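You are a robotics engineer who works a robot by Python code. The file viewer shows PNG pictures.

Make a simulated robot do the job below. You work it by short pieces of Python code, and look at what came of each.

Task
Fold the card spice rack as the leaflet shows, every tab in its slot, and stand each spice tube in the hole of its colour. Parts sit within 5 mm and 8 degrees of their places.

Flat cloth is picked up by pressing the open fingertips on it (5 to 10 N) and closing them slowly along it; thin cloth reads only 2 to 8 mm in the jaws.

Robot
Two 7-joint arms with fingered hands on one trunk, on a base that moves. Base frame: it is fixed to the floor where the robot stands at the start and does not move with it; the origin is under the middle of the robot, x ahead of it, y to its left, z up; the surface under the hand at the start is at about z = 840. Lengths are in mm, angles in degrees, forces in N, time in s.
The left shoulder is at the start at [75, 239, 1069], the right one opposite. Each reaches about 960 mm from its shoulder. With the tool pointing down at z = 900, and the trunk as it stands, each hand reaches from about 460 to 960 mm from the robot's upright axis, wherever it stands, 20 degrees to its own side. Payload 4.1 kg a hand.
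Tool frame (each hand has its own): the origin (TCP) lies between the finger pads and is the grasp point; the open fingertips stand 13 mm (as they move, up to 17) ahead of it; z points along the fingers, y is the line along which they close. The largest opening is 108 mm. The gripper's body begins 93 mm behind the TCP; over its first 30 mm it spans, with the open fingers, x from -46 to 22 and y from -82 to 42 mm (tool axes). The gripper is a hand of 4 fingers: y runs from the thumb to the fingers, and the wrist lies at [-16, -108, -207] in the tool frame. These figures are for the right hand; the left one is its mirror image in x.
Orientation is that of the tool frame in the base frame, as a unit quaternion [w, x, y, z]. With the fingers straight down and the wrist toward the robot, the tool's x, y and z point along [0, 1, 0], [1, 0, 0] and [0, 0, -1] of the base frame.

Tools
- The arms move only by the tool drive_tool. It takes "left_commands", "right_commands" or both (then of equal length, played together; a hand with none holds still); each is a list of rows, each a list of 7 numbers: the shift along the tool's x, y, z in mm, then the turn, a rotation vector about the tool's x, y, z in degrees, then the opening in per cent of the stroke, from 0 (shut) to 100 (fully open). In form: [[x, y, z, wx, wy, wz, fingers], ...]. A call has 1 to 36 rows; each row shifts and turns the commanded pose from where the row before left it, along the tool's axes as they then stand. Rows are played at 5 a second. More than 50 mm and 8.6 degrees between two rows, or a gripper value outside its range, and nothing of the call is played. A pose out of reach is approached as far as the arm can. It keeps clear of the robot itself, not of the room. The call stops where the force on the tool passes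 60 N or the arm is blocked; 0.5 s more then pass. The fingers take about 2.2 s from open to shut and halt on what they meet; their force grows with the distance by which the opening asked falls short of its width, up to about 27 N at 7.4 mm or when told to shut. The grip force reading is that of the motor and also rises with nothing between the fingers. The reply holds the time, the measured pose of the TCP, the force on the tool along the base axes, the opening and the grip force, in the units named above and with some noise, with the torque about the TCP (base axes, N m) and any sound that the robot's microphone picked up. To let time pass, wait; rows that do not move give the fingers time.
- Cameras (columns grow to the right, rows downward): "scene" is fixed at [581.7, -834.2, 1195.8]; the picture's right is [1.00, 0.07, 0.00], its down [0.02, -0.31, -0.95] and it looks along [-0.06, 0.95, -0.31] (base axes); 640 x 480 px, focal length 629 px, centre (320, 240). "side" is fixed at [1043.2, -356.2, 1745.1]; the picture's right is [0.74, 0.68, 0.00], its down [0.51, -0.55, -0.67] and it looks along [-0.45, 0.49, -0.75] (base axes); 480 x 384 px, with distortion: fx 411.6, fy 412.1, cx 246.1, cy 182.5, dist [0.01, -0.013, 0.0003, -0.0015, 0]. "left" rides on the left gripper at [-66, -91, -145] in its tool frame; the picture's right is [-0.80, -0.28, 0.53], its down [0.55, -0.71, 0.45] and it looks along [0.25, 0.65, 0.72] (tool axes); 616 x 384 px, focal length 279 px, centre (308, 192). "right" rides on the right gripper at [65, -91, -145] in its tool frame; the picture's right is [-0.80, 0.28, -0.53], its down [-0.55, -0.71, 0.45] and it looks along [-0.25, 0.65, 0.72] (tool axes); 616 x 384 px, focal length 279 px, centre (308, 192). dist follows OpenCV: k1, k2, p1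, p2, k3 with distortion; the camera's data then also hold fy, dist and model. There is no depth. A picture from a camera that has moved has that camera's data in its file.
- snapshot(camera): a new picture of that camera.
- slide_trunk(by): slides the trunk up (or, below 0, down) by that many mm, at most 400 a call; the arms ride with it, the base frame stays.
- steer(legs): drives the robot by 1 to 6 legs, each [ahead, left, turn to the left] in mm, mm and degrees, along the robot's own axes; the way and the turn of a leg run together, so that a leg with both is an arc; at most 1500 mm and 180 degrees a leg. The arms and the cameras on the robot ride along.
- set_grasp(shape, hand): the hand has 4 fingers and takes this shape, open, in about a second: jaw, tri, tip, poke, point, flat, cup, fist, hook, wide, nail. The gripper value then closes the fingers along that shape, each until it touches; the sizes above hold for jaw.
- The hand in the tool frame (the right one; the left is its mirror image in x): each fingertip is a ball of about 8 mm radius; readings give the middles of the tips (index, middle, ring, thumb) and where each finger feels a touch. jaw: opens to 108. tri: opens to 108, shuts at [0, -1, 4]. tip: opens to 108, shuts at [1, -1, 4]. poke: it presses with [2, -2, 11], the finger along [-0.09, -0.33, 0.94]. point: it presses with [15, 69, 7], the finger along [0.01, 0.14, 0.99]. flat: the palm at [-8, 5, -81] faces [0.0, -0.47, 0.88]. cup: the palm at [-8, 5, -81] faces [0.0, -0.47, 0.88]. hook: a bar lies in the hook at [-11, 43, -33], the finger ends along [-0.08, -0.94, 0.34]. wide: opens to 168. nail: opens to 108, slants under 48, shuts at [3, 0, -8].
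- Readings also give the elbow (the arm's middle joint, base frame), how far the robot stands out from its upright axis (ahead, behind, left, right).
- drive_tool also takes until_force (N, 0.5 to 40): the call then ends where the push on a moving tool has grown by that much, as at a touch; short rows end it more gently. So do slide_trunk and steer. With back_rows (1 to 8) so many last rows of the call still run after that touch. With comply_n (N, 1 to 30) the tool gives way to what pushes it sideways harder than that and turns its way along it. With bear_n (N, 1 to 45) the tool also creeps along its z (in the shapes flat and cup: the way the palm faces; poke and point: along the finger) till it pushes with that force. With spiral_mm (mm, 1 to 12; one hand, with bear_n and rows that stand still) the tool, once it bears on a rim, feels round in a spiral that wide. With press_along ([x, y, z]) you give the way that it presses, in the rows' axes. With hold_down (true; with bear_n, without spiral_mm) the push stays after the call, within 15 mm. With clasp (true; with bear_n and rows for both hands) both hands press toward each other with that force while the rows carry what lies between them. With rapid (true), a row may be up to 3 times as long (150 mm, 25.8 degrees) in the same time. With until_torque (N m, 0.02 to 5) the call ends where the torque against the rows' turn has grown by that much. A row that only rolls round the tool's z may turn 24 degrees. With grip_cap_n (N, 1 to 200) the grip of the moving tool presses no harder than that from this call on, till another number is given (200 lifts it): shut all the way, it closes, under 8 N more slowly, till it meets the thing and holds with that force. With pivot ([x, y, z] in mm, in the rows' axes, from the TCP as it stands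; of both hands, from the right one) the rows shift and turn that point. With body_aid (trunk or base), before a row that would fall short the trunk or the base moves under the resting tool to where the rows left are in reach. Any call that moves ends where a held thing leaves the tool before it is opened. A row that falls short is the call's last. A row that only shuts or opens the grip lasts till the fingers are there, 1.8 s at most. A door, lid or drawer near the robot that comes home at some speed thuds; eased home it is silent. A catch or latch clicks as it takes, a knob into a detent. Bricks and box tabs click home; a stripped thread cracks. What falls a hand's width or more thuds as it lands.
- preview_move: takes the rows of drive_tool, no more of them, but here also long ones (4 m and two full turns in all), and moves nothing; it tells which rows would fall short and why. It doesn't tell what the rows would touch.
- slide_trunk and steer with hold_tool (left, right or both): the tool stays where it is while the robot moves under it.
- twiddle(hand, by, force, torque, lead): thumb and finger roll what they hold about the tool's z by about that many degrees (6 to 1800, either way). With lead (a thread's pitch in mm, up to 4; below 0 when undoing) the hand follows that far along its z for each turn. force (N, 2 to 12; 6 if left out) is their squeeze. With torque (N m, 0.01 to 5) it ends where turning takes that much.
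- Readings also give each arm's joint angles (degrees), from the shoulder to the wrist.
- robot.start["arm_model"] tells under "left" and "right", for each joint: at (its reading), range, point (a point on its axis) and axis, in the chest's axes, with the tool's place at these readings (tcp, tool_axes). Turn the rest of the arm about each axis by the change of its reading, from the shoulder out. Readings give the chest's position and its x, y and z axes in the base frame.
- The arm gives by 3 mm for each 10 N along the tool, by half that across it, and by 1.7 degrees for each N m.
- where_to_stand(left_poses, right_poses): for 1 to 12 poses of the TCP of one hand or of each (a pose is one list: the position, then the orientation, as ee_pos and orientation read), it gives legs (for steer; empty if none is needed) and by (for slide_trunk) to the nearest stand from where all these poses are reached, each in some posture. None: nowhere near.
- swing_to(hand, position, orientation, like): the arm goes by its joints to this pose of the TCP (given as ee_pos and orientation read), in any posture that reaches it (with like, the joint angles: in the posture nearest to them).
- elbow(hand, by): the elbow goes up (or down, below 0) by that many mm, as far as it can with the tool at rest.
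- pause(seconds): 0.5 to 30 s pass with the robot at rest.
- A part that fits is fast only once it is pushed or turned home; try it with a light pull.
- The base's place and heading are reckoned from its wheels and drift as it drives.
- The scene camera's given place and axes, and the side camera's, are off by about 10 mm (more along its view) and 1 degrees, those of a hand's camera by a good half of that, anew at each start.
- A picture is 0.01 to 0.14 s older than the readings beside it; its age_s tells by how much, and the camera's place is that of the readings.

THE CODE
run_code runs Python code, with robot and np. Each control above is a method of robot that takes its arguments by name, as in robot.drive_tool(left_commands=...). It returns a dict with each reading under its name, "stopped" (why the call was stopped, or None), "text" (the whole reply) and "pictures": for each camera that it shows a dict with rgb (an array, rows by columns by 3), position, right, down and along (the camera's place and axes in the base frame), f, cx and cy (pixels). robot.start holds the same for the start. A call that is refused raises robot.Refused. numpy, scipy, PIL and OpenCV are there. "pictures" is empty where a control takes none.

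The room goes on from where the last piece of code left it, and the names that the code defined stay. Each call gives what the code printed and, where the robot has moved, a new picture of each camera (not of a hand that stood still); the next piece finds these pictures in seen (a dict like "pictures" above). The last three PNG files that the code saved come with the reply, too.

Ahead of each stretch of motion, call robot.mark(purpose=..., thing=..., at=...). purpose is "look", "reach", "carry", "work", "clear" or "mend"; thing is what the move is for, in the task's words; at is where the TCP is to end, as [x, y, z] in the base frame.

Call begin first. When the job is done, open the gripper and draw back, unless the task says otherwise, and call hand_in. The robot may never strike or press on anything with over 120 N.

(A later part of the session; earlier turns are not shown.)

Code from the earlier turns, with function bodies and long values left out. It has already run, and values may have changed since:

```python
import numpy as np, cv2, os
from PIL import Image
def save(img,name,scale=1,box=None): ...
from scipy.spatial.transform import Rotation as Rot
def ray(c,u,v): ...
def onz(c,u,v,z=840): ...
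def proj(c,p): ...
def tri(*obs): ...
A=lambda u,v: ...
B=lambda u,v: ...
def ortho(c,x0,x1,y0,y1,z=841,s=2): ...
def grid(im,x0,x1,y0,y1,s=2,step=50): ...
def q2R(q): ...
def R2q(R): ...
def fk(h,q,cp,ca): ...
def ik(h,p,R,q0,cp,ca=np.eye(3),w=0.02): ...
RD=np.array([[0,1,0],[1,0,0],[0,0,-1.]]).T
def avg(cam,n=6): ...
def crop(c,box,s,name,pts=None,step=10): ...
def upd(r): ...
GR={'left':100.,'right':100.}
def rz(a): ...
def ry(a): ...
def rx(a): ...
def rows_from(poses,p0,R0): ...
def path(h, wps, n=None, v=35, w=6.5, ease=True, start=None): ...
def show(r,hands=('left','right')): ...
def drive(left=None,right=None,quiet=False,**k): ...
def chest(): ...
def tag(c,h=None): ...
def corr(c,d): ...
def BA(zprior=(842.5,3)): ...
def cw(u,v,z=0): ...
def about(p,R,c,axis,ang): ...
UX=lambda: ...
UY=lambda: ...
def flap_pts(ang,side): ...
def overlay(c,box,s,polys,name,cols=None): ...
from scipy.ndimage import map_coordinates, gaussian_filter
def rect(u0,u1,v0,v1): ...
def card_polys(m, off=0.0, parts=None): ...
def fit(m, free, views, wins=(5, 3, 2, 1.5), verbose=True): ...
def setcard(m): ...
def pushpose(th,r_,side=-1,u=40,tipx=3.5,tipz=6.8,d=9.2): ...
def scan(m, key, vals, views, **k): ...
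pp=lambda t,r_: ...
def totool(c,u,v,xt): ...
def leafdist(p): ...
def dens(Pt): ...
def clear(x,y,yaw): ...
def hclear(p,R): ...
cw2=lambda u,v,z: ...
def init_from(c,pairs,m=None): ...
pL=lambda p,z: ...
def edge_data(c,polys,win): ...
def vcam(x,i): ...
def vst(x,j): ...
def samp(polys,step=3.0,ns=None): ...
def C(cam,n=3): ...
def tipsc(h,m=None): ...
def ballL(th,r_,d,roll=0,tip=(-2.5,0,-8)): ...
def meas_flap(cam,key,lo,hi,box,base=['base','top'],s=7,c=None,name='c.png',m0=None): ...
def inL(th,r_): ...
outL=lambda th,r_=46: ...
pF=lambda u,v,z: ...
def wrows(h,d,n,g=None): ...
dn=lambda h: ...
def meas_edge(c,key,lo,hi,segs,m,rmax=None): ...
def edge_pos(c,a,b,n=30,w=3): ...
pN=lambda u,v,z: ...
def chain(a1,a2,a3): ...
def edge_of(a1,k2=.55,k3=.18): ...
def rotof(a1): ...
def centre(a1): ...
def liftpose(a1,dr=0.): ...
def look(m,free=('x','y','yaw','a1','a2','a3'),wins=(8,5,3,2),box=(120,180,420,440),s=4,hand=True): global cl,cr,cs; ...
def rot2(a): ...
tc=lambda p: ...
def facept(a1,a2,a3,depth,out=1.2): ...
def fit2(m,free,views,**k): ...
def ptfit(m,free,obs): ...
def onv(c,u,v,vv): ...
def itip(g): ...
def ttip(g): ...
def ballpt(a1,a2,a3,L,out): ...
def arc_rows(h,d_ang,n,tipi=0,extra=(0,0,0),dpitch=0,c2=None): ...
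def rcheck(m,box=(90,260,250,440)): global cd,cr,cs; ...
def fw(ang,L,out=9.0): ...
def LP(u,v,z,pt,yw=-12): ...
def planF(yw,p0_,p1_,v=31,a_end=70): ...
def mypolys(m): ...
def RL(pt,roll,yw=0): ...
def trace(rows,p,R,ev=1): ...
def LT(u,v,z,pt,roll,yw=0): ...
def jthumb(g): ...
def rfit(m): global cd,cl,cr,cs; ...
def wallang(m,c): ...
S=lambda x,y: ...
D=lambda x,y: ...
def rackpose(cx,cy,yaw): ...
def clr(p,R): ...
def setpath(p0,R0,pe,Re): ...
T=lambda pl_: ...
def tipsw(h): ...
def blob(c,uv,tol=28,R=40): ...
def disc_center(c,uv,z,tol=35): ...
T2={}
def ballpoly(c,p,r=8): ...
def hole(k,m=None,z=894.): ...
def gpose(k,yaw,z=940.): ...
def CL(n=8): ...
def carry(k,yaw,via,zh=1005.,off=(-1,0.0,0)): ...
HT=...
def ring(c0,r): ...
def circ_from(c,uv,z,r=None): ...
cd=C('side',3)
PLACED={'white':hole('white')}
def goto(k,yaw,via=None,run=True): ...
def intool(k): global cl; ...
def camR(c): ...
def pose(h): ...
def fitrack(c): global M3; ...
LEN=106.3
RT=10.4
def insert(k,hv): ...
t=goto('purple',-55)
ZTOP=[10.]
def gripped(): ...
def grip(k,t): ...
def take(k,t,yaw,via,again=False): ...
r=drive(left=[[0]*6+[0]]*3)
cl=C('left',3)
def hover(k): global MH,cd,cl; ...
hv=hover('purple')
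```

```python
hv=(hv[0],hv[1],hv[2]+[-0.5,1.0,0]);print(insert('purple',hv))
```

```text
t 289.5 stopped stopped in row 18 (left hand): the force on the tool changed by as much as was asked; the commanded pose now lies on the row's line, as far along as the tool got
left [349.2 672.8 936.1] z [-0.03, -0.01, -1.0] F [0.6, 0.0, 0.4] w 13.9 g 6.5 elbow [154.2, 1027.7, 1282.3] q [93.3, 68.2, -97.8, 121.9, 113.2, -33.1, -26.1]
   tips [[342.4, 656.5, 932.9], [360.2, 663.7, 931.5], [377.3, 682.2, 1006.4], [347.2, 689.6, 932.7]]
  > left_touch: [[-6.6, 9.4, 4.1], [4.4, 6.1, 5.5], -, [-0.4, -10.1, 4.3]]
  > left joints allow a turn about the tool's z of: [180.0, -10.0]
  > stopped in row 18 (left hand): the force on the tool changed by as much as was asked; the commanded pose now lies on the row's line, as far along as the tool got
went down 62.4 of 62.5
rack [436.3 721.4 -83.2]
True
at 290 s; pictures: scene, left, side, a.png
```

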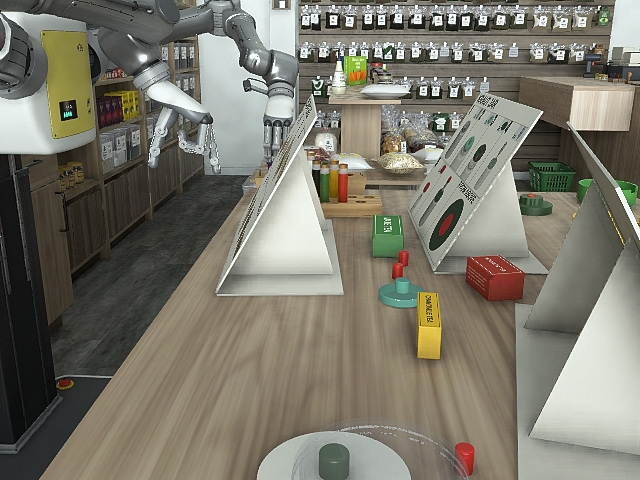

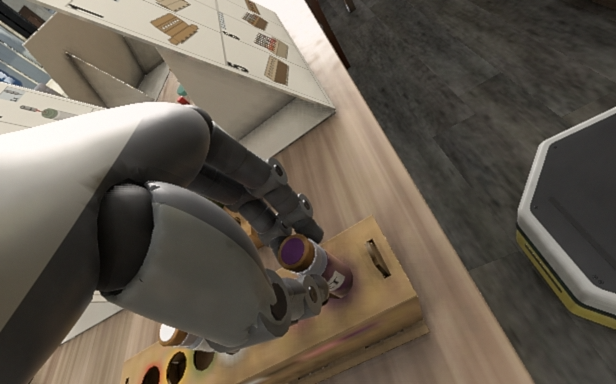

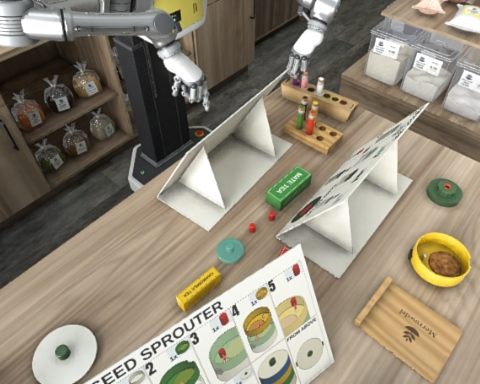

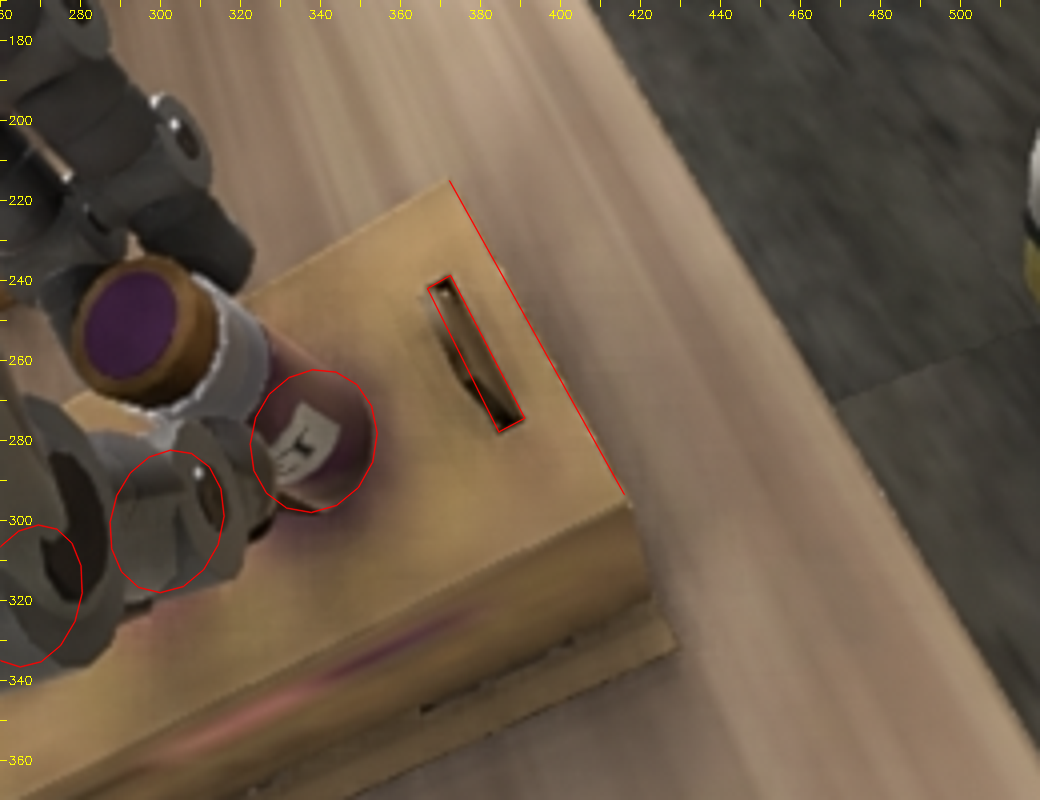

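```python
TOFF=np.array([1.2,2.8,0])
def goto(k,yaw,via=None,run=True):
    pl,Rl=pose('left');pg,Rg=gpose(k,yaw);y0=np.degrees(np.arctan2(Rl[1,1],Rl[0,1]))
    mid=((pl+pg)/2+[0,0,52]) if via is None else np.array(via,float)
    un=lambda d:np.r_[d[:2],0]/np.linalg.norm(d[:2]);e=un(mid-pl);e2=un(pg-mid)
    Ry=lambda s:rz(y0+(yaw-y0)*s)@RD;z0=np.array([pl[0],pl[1],940.])
    w=[(z0+[0,0,14],Rl,28),(z0+2*e+[0,0,30],Rl,28),(z0+18*e+[0,0,44],Ry(.12),28)]
    w+=[(mid,Ry(.55),28),(pg-16*e2+[0,0,43],Ry(.95),28),(pg-1.5*e2+[0,0,29],Rg,28),(pg+[0,0,14],Rg,28),(pg,Rg,28)]
    GR['left']=28;rows=path('left',w,v=22,w=6);p,R=pl,Rl;dd=[]
    allt=[t for t in T2.values()]+list(PLACED.values());tips=np.array([[-8.6,22,4],[8.6,22,4],[1,-22,2],[-9,28,-16],[10,30,-16],[2,-30,-18],[28,25,-30]])
    for rw in rows:
        p=p+R@rw[:3];R=R@Rot.from_rotvec(np.radians(rw[3:6])).as_matrix();t=p+tips@R.T
        c=min(np.hypot(np.maximum(np.linalg.norm(t[:,:2]-a[:2],axis=1)-10.4,0),np.maximum(t[:,2]-950.5,0)).min() for a in allt)-8
        dd.append((round(c),round(min(leafdist(p+R@h+[-3,7,0]) for h in HT))))
    pv=robot.preview_move(left_commands=rows)['text'].split('\n')[0];print(dd,len(rows),pv)
    if not(run and pv.startswith('every') and min(d[1] for d in dd)>25): return None
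    robot.mark(purpose='clear',thing='spice tube in the rack',at=pl.tolist());r=drive(left=[[0]*6+[28]],quiet=True)
    if r['stopped']: print(r['stopped'])
    robot.mark(purpose='reach',thing=k+' spice tube',at=pg.tolist());r=drive(left=rows)
    return intool(k)
t=goto('red',-93,via=(470,605,992))
```

```text
[(4, 178), (6, 177), (16, 174), (25, 165), (26, 157), (29, 148), (36, 137), (37, 124), (36, 113), (31, 102), (29, 89), (28, 73), (26, 60), (22, 53), (15, 54), (6, 61), (2, 67), (2, 72)] 18 every row is in reach
t 295.2 stopped None
left [525.8 518.3 939.7] z [0.0, 0.01, -1.0] F [-0.1, 0.0, 0.1] w 31.4 g 0.0 elbow [274.2, 826.8, 1216.3] q [90.9, 31.3, -83.5, 66.9, 126.3, -56.5, -51.2]
   tips [[514.6, 496.2, 935.6], [533.6, 495.1, 934.8], [553.2, 524.4, 999.9], [528.5, 540.5, 936.6]]
  > left joints allow a turn about the tool's z of: [30.0, -40.0]
red top [526.2 517.5 950.3] 9.5 in tool [ -0.5   1.2 -10.5] [ -0.2   1.  -10.5] camT [ -63.2  -75.4 -129.9]
at 295 s; pictures: scene, left, side, a.png
```

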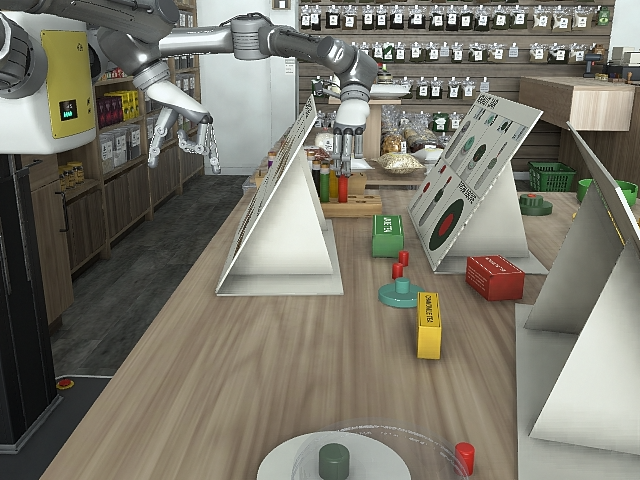

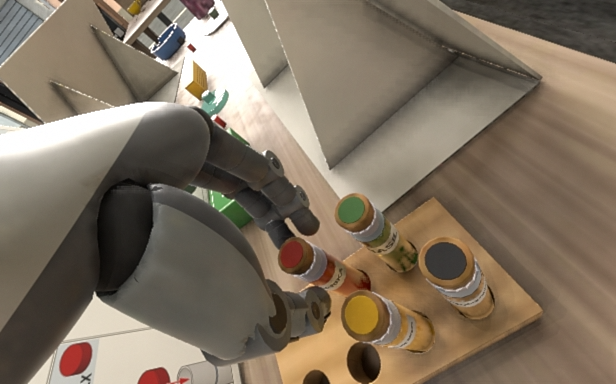

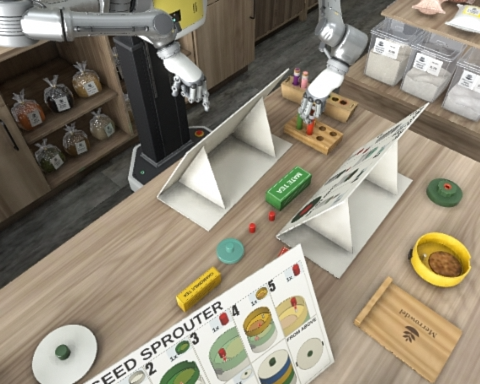

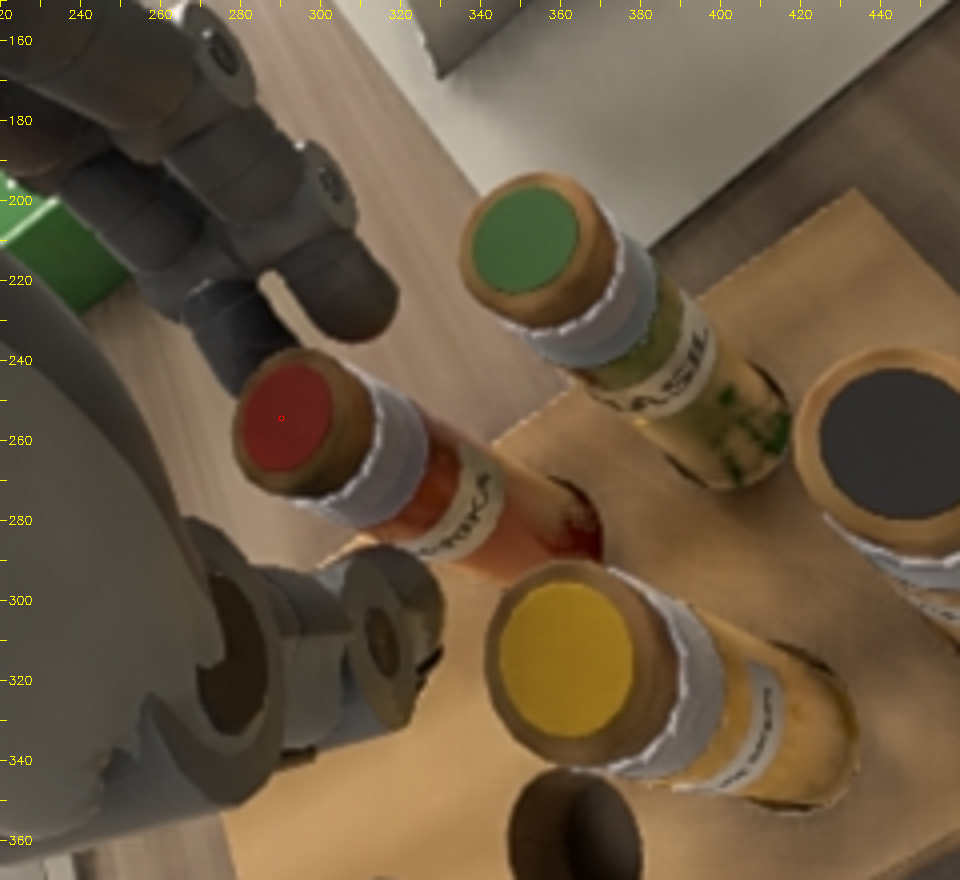

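```python
disc_center0=disc_center
def disc_center(c,uv,z,tol=30):
    out=[disc_center0(c,uv,z,tl) for tl in(8,11,14,18,23,30,40)]
    return min(out,key=lambda o:abs(o[1]-7.4))
t=intool('red')
hv=take('red',t,-83,[(539,545,992),(547,595,1004),(540,650,1007)])
```

```text
red top [527.3 516.5 950.3] 7.4 in tool [  0.7   2.1 -10.5] [  1.    2.  -10.5] camT [ -63.2  -75.4 -129.9]
t 297.4 stopped None
left [526.2 518.4 939.9] z [0.0, 0.01, -1.0] F [0.1, -0.3, 0.7] w 16.2 g 5.7 elbow [273.9, 828.9, 1216.4] q [90.9, 31.4, -83.5, 66.9, 126.4, -56.5, -51.2]
   tips [[514.9, 502.1, 935.7], [534.2, 503.7, 935.7], [552.8, 523.1, 1002.6], [526.4, 533.6, 937.0]]
  > left_mean force: [0.19, 0.02, 0.44]
  > left_touch: [[-7.9, 11.3, 3.5], [4.4, 9.6, 3.9], -, [-0.7, -8.3, 2.4]]
  > right_mean force: [-0.19, -0.09, 0.29]
  > left joints allow a turn about the tool's z of: [30.0, -40.0]
[(952, 20, 67), (968, 20, 59), (981, 24, 58), (991, 17, 69), (998, 17, 83), (1003, 27, 101), (1005, 41, 119), (1006, 57, 136), (1007, 74, 153), (1006, 90, 168), (1004, 104, 182), (1001, 115, 193)]
12 every row is in reach
t 300.2 stopped None
left [532.9 695.2 999. ] z [-0.01, -0.01, -1.0] F [0.0, 0.7, 0.2] w 14.3 g 8.6 elbow [224.4, 948.5, 1248.7] q [89.9, 51.8, -81.6, 75.0, 129.4, -61.1, -51.6]
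   tips [[525.8, 677.8, 994.9], [543.8, 683.8, 994.8], [559.3, 702.6, 1069.9], [530.6, 710.2, 995.9]]
  > left_touch: [[-6.7, 10.5, 4.3], [4.6, 9.4, 4.1], -, [-1.5, -9.6, 3.0]]
  > left joints allow a turn about the tool's z of: [50.0, -40.0]
[[-9.0, 16.4, 4.2], [9.5, 12.6, 4.2], [26.6, -3.9, -71.1], [-0.5, -15.2, 3.0]]
rack [436.2 724.6 -83.3]
top [ 534.4  691.6 1009.9] 7.5 bottom [534.8 695.2 903.6] 9.2 hole [533.3 695.2 894. ] need [-1.5  0.1] top-bottom [-0.4 -3.6]
at 300 s; pictures: scene, left, side, a.png
```

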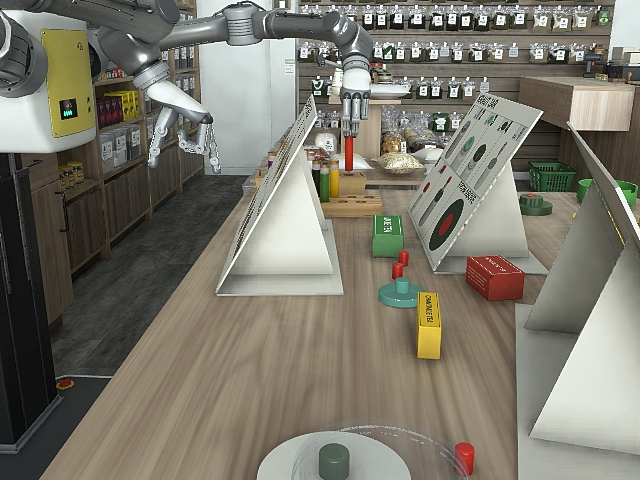

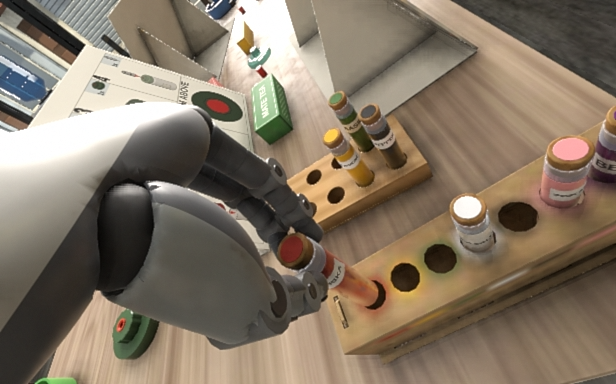

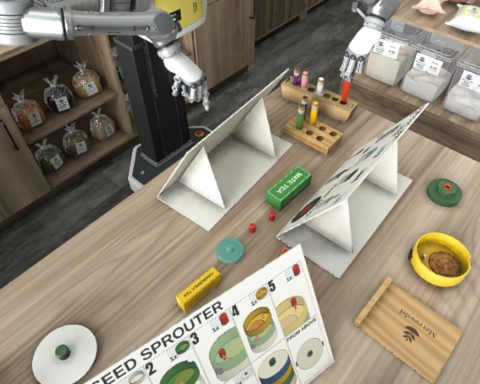

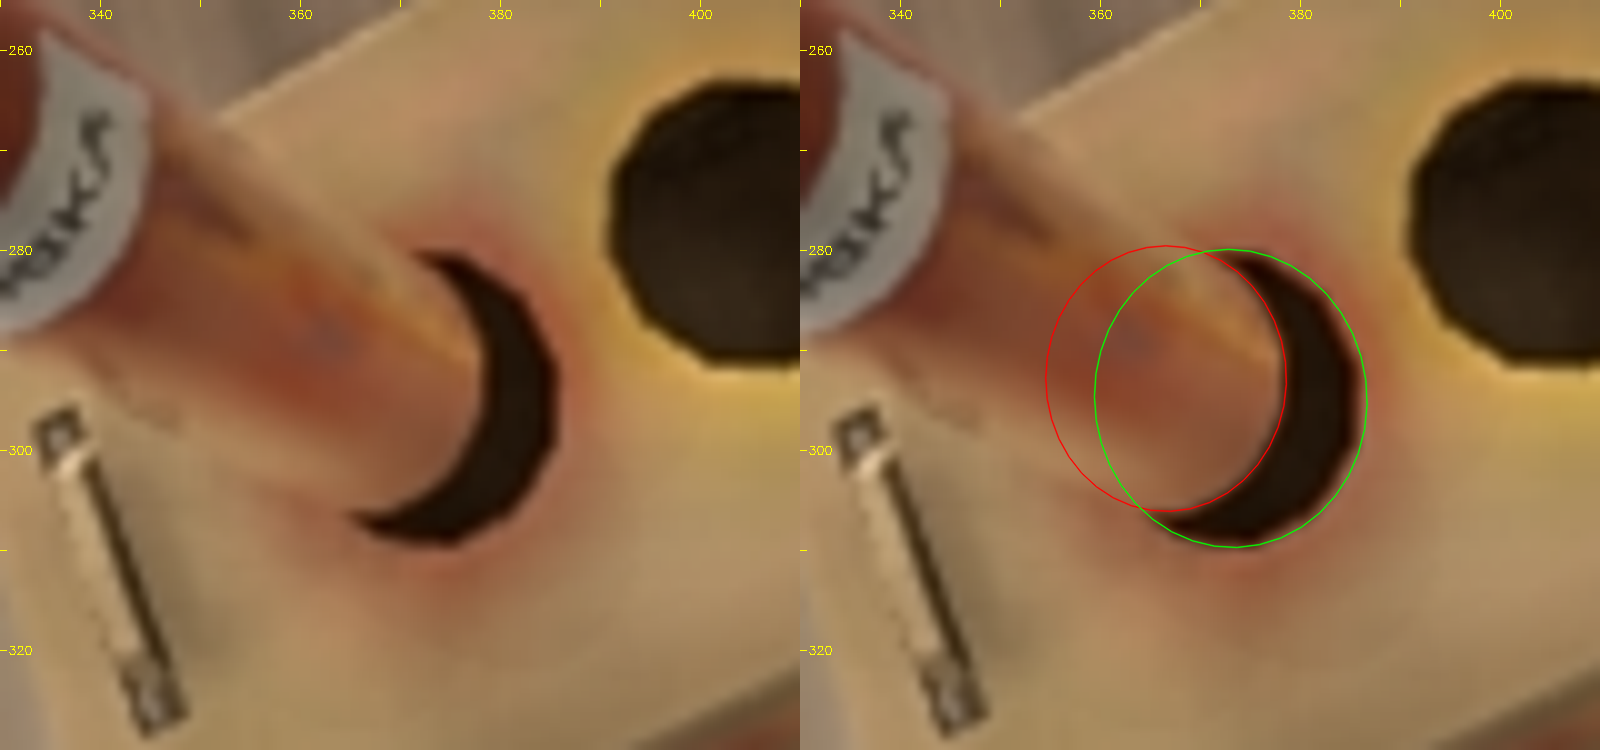

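```python
hv=(hv[0]+[0.3,0,0],hv[1],hv[2]+[-0.3,1.0,0])
ok=insert('red',hv);print(ok)
if ok:
    Image.open('a.png').save('b.png');t=goto('yellow',-58)
```

```text
t 304.3 stopped stopped in row 17 (left hand): the force on the tool changed by as much as was asked; the commanded pose now lies on the row's line, as far along as the tool got
left [536.3 697.5 937.3] z [-0.01, -0.03, -1.0] F [-0.8, 0.8, 0.4] w 12.8 g 7.8 elbow [230.2, 949.0, 1216.1] q [85.6, 50.0, -82.6, 73.4, 129.7, -57.5, -55.6]
   tips [[529.2, 680.1, 933.7], [547.2, 686.0, 933.3], [562.9, 706.5, 1008.0], [534.0, 712.4, 933.9]]
  > left_touch: [[-6.8, 11.5, 4.3], [4.4, 8.6, 2.6], -, [-1.6, -9.1, 3.4]]
  > left joints allow a turn about the tool's z of: [40.0, -30.0]
  > stopped in row 17 (left hand): the force on the tool changed by as much as was asked; the commanded pose now lies on the row's line, as far along as the tool got
went down 61.5 of 60.9
rack [436.6 721.5 -83.5]
True
[(1, 213), (5, 210), (17, 202), (24, 183), (28, 166), (38, 146), (38, 128), (27, 110), (22, 95), (15, 85), (6, 85), (2, 90), (2, 94)] 13 every row is in reach
t 308.7 stopped None
left [504.1 562.4 938.3] z [0.0, 0.0, -1.0] F [0.4, 0.6, -0.4] w 31.0 g 0.0 elbow [242.0, 876.2, 1315.1] q [105.7, 42.7, -113.6, 97.3, 102.4, -19.7, 11.0]
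   tips [[507.5, 537.6, 934.4], [524.3, 548.2, 934.1], [522.8, 582.1, 998.0], [493.1, 582.5, 935.7]]
  > left joints allow a turn about the tool's z of: [90.0, 0.0]
yellow top [507.8 561.5 950.3] 7.4 in tool [  2.1   2.6 -11.8] [  2.3   2.6 -11.9] camT [ -63.3  -75.2 -130. ]
at 309 s; pictures: scene, left, side, b.png, a.png
```

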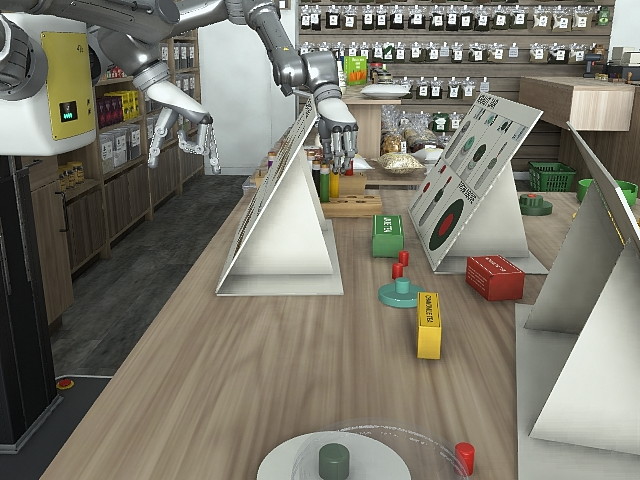

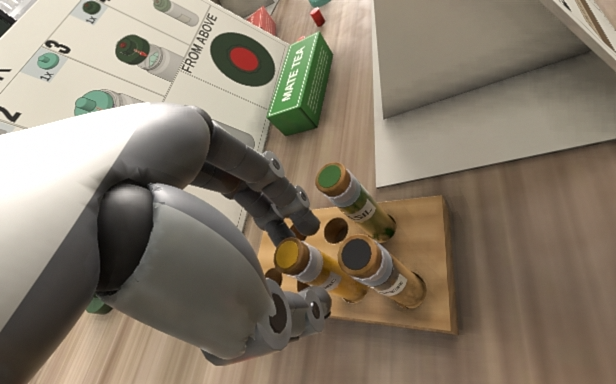

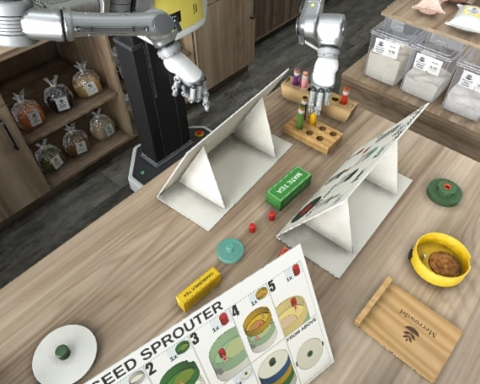

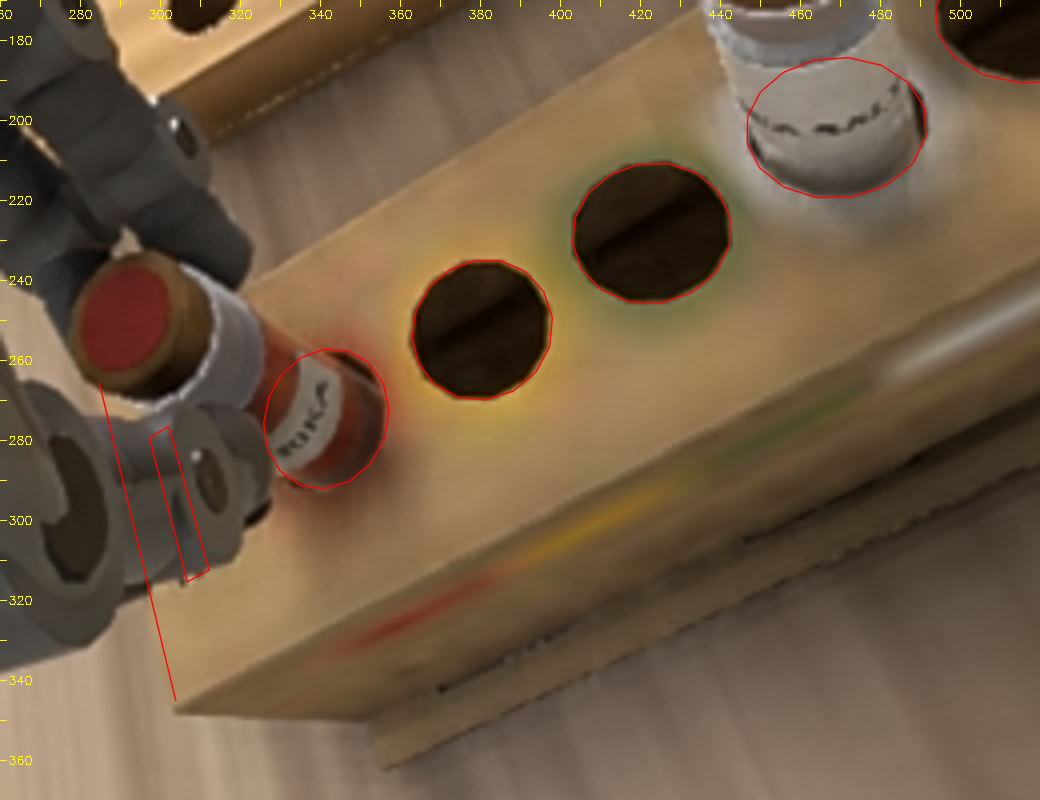

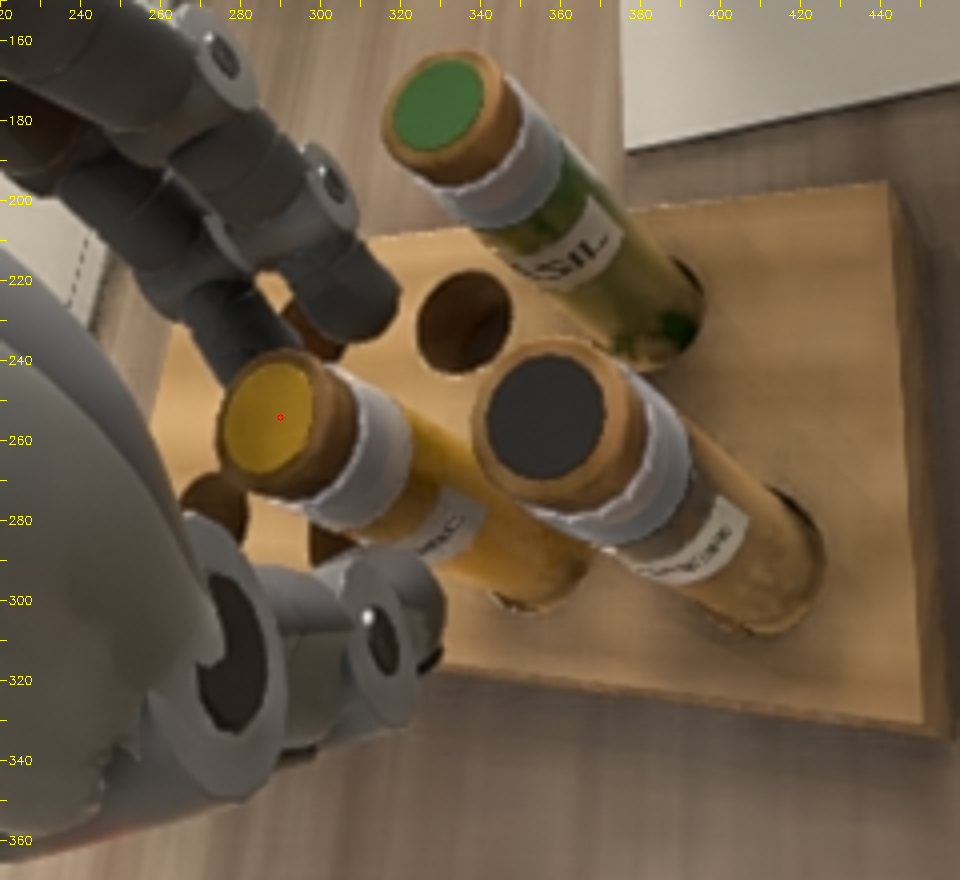

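```python
hv=take('yellow',t,-83,[(506,585,993),(505,622,1003),(503,660,1005)])
```

```text
t 311.2 stopped None
left [505.7 561.8 938.9] z [0.0, 0.0, -1.0] F [0.2, -0.3, 0.5] w 16.4 g 5.9 elbow [242.0, 876.2, 1315.1] q [105.7, 42.8, -113.7, 97.3, 102.3, -19.6, 11.0]
   tips [[506.6, 543.7, 934.4], [523.3, 552.8, 934.7], [524.8, 581.7, 1002.6], [497.6, 574.5, 935.8]]
  > left_mean force: [0.12, -0.39, 0.04]
  > left_touch: [[-6.9, 10.6, 4.6], [6.1, 11.0, 4.4], -, [0.0, -8.2, 3.3]]
  > right_mean force: [0.15, -0.31, -0.16]
  > left joints allow a turn about the tool's z of: [90.0, 0.0]
[(951, 20, 88), (966, 20, 81), (981, 21, 78), (993, 28, 87), (1000, 41, 102), (1003, 57, 120), (1005, 74, 138), (1005, 90, 156), (1003, 105, 171), (1000, 116, 183)]
10 every row is in reach
t 313.7 stopped None
left [503.4 690.5 999.2] z [-0.0, -0.0, -1.0] F [-0.6, 0.0, 0.6] w 13.8 g 8.0 elbow [208.1, 974.1, 1260.7] q [91.9, 56.5, -84.3, 85.4, 128.8, -56.1, -46.2]
   tips [[495.2, 674.5, 994.3], [514.8, 676.9, 996.3], [530.2, 698.5, 1070.4], [501.3, 705.4, 996.0]]
  > left_touch: [[-7.4, 9.4, 3.6], [5.1, 10.5, 4.0], -, [-0.2, -7.1, 2.9]]
  > left joints allow a turn about the tool's z of: [80.0, -30.0]
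[[-10.2, 14.8, 5.0], [9.6, 14.9, 2.9], [27.4, -4.2, -71.3], [-0.2, -15.1, 3.1]]
rack [437.7 723.1 -83.4]
top [ 505.8  686.5 1011.6] 7.4 bottom [504.2 689.7 905.3] 9.7 hole [503.9 690.  894. ] need [-0.3  0.2] top-bottom [ 1.6 -3.2]
at 314 s; pictures: scene, left, side, a.png
```

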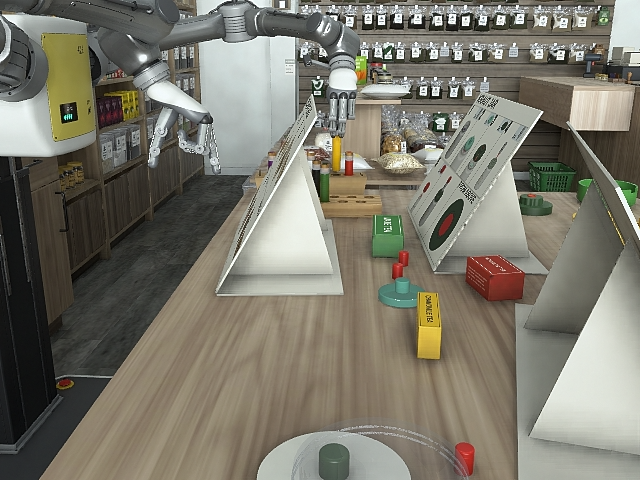

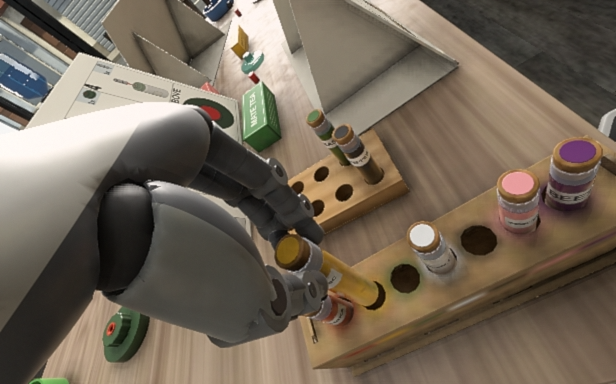

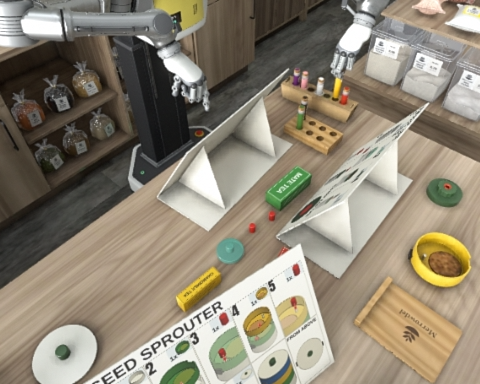

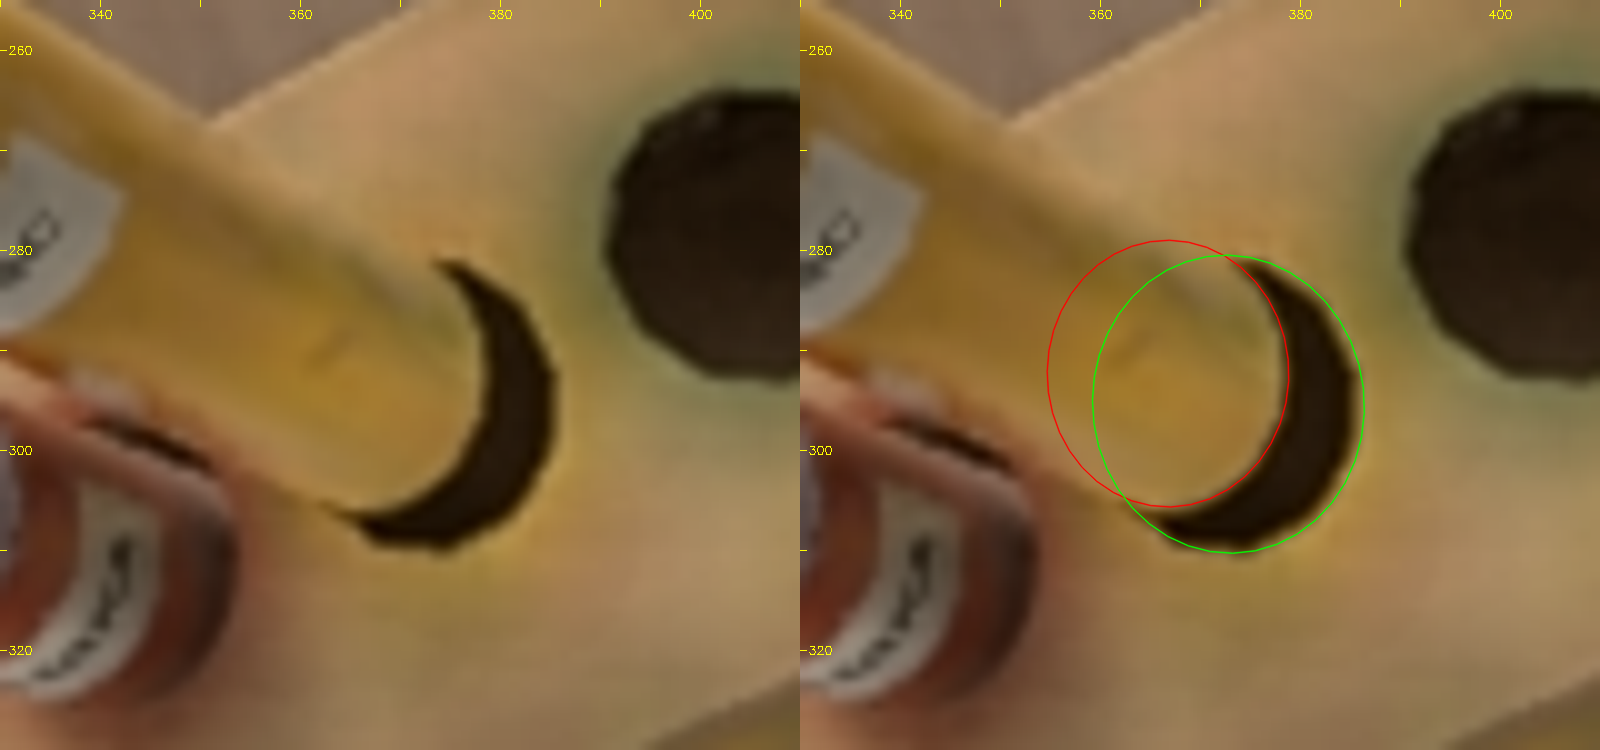

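```python
hv=(hv[0]+[0.3,0,0],hv[1],hv[2]+[-0.5,1.7,0])
ok=insert('yellow',hv);print(ok)
if ok:
    Image.open('a.png').save('b.png');t=goto('black',-108)
```

```text
t 317.7 stopped stopped in row 17 (left hand): the force on the tool changed by as much as was asked; the commanded pose now lies on the row's line, as far along as the tool got
left [502.3 694.1 936.6] z [0.01, -0.01, -1.0] F [0.3, -0.1, 0.4] w 13.2 g 8.0 elbow [214.2, 971.1, 1233.7] q [87.3, 55.1, -86.2, 85.7, 127.1, -50.7, -49.0]
   tips [[494.1, 678.0, 931.7], [513.8, 680.5, 933.9], [528.4, 702.6, 1008.0], [500.2, 709.0, 933.3]]
  > left_touch: [[-7.1, 10.1, 4.4], [4.7, 10.1, 3.9], -, [0.1, -8.6, 2.5]]
  > left joints allow a turn about the tool's z of: [130.0, -30.0]
  > stopped in row 17 (left hand): the force on the tool changed by as much as was asked; the commanded pose now lies on the row's line, as far along as the tool got
went down 63.3 of 62.6
rack [436.7 721.  -83.4]
True
[(2, 199), (4, 197), (16, 191), (24, 175), (28, 159), (35, 141), (38, 123), (27, 105), (22, 86), (15, 73), (5, 72), (2, 75), (2, 76)] 13 every row is in reach
t 322.1 stopped None
left [463.1 563.4 941. ] z [-0.0, 0.0, -1.0] F [-0.4, 0.4, -0.4] w 29.7 g 0.1 elbow [257.8, 889.4, 1220.1] q [87.7, 40.1, -80.5, 80.9, 127.7, -62.3, -60.9]
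   tips [[446.4, 545.0, 937.4], [464.6, 538.9, 935.8], [491.0, 561.7, 1000.3], [472.0, 586.1, 938.4]]
  > left joints allow a turn about the tool's z of: [120.0, -40.0]
black top [465.4 558.  950.3] 7.4 in tool [ 4.   3.6 -9.1] [ 3.9  3.8 -9.1] camT [ -63.5  -75.  -129.9]
at 322 s; pictures: scene, left, side, b.png, a.png
```

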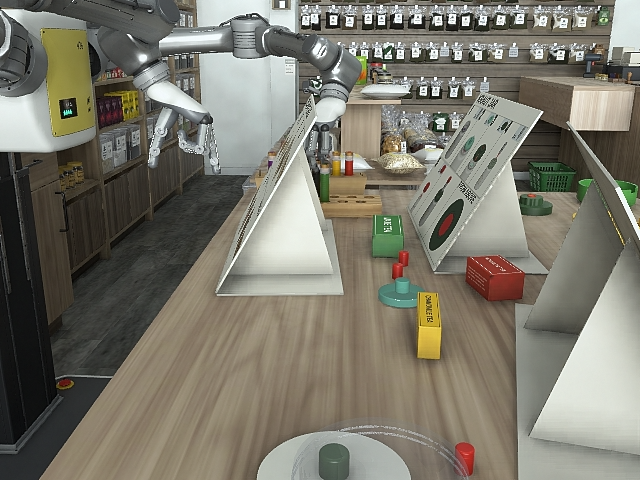

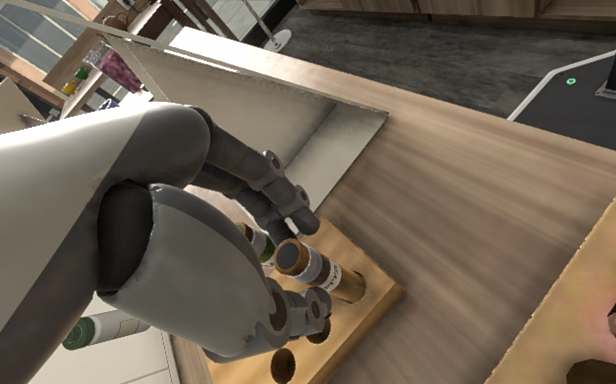

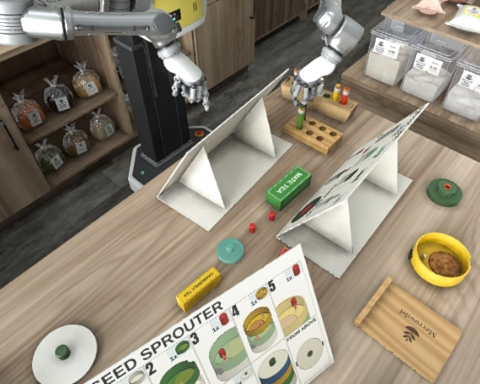

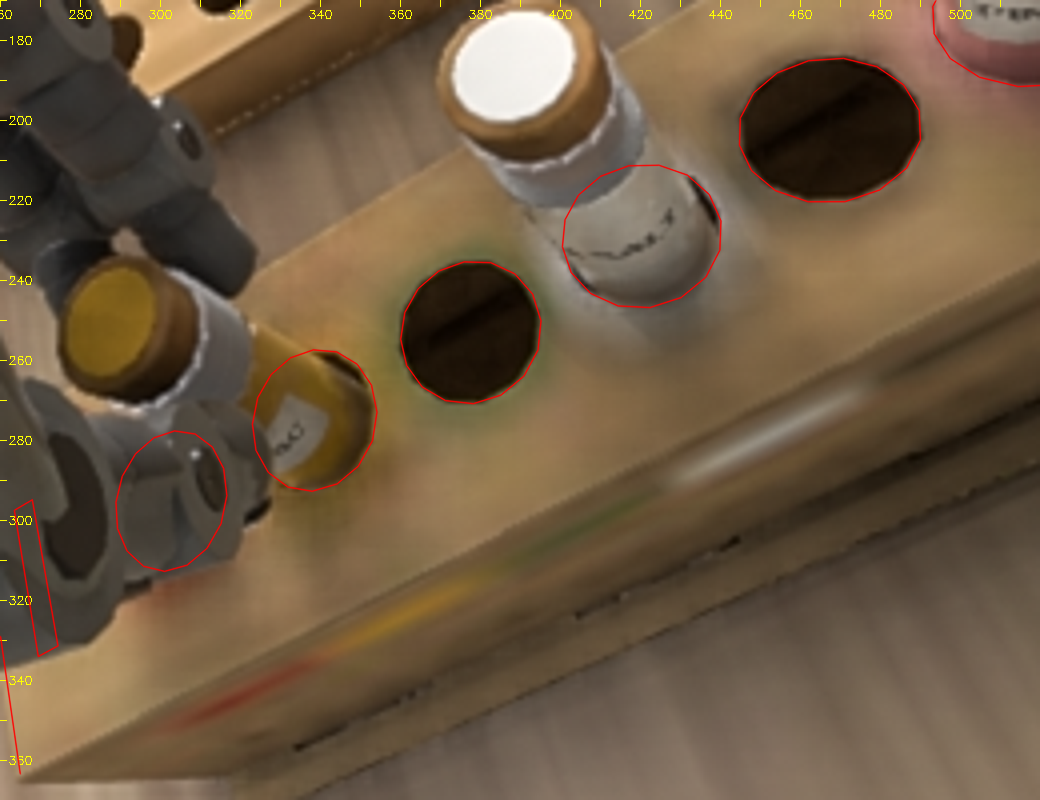

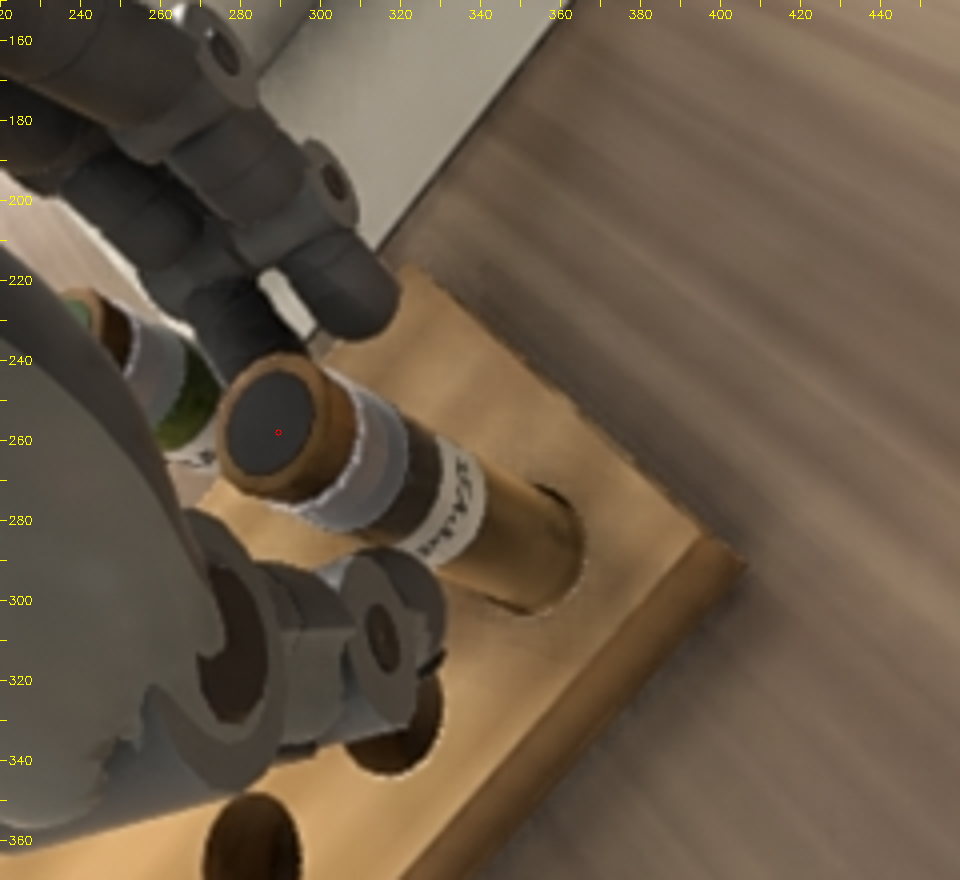

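```python
t=np.array([3.5,3.1,-9.8]);hv=take('black',t,-83,[(456,585,994),(428,620,1005),(414,648,1006)])
```

```text
t 324.2 stopped None
left [465.2 561.3 940.2] z [-0.0, 0.0, -1.0] F [0.1, 0.0, 0.3] w 13.0 g 6.0 elbow [257.3, 886.4, 1220.3] q [87.7, 39.7, -80.3, 80.2, 127.7, -62.6, -61.0]
   tips [[451.7, 549.3, 936.1], [470.0, 545.4, 936.2], [493.7, 559.0, 1003.6], [469.5, 575.3, 937.0]]
  > left_mean force: [0.47, 0.28, 0.64]
  > left_touch: [[-5.8, 10.5, 4.0], [5.2, 10.5, 4.2], -, [-1.1, -8.9, 2.9]]
  > right_mean force: [0.0, -0.12, 0.2]
  > left joints allow a turn about the tool's z of: [120.0, -40.0]
[(953, 32, 67), (969, 32, 64), (984, 39, 66), (994, 58, 79), (1001, 77, 92), (1005, 98, 108), (1006, 119, 127), (1006, 136, 145), (1004, 150, 159), (1002, 161, 170)]
10 every row is in reach
t 326.7 stopped None
left [411.3 681.1 999.4] z [0.0, 0.0, -1.0] F [0.3, -0.3, -0.7] w 13.2 g 7.3 elbow [166.6, 1018.4, 1289.5] q [93.6, 66.2, -88.5, 109.4, 122.1, -45.2, -34.2]
   tips [[402.4, 665.2, 995.0], [422.8, 668.8, 996.3], [437.7, 689.9, 1069.7], [409.4, 695.6, 996.2]]
  > left_touch: [[-7.1, 9.6, 4.4], [4.9, 9.1, 3.1], -, [-0.9, -9.5, 3.3]]
  > left joints allow a turn about the tool's z of: [160.0, -20.0]
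[[-10.7, 14.7, 4.4], [10.0, 13.6, 3.1], [27.5, -5.6, -70.2], [-0.2, -14.6, 3.2]]
rack [436.7 723.3 -83.5]
top [ 412.5  677.3 1009. ] 7.4 bottom [412.5 680.5 902.7] 8.2 hole [410.5 679.5 894. ] need [-2.  -0.9] top-bottom [ 0.  -3.2]
at 327 s; pictures: scene, left, side, a.png
```

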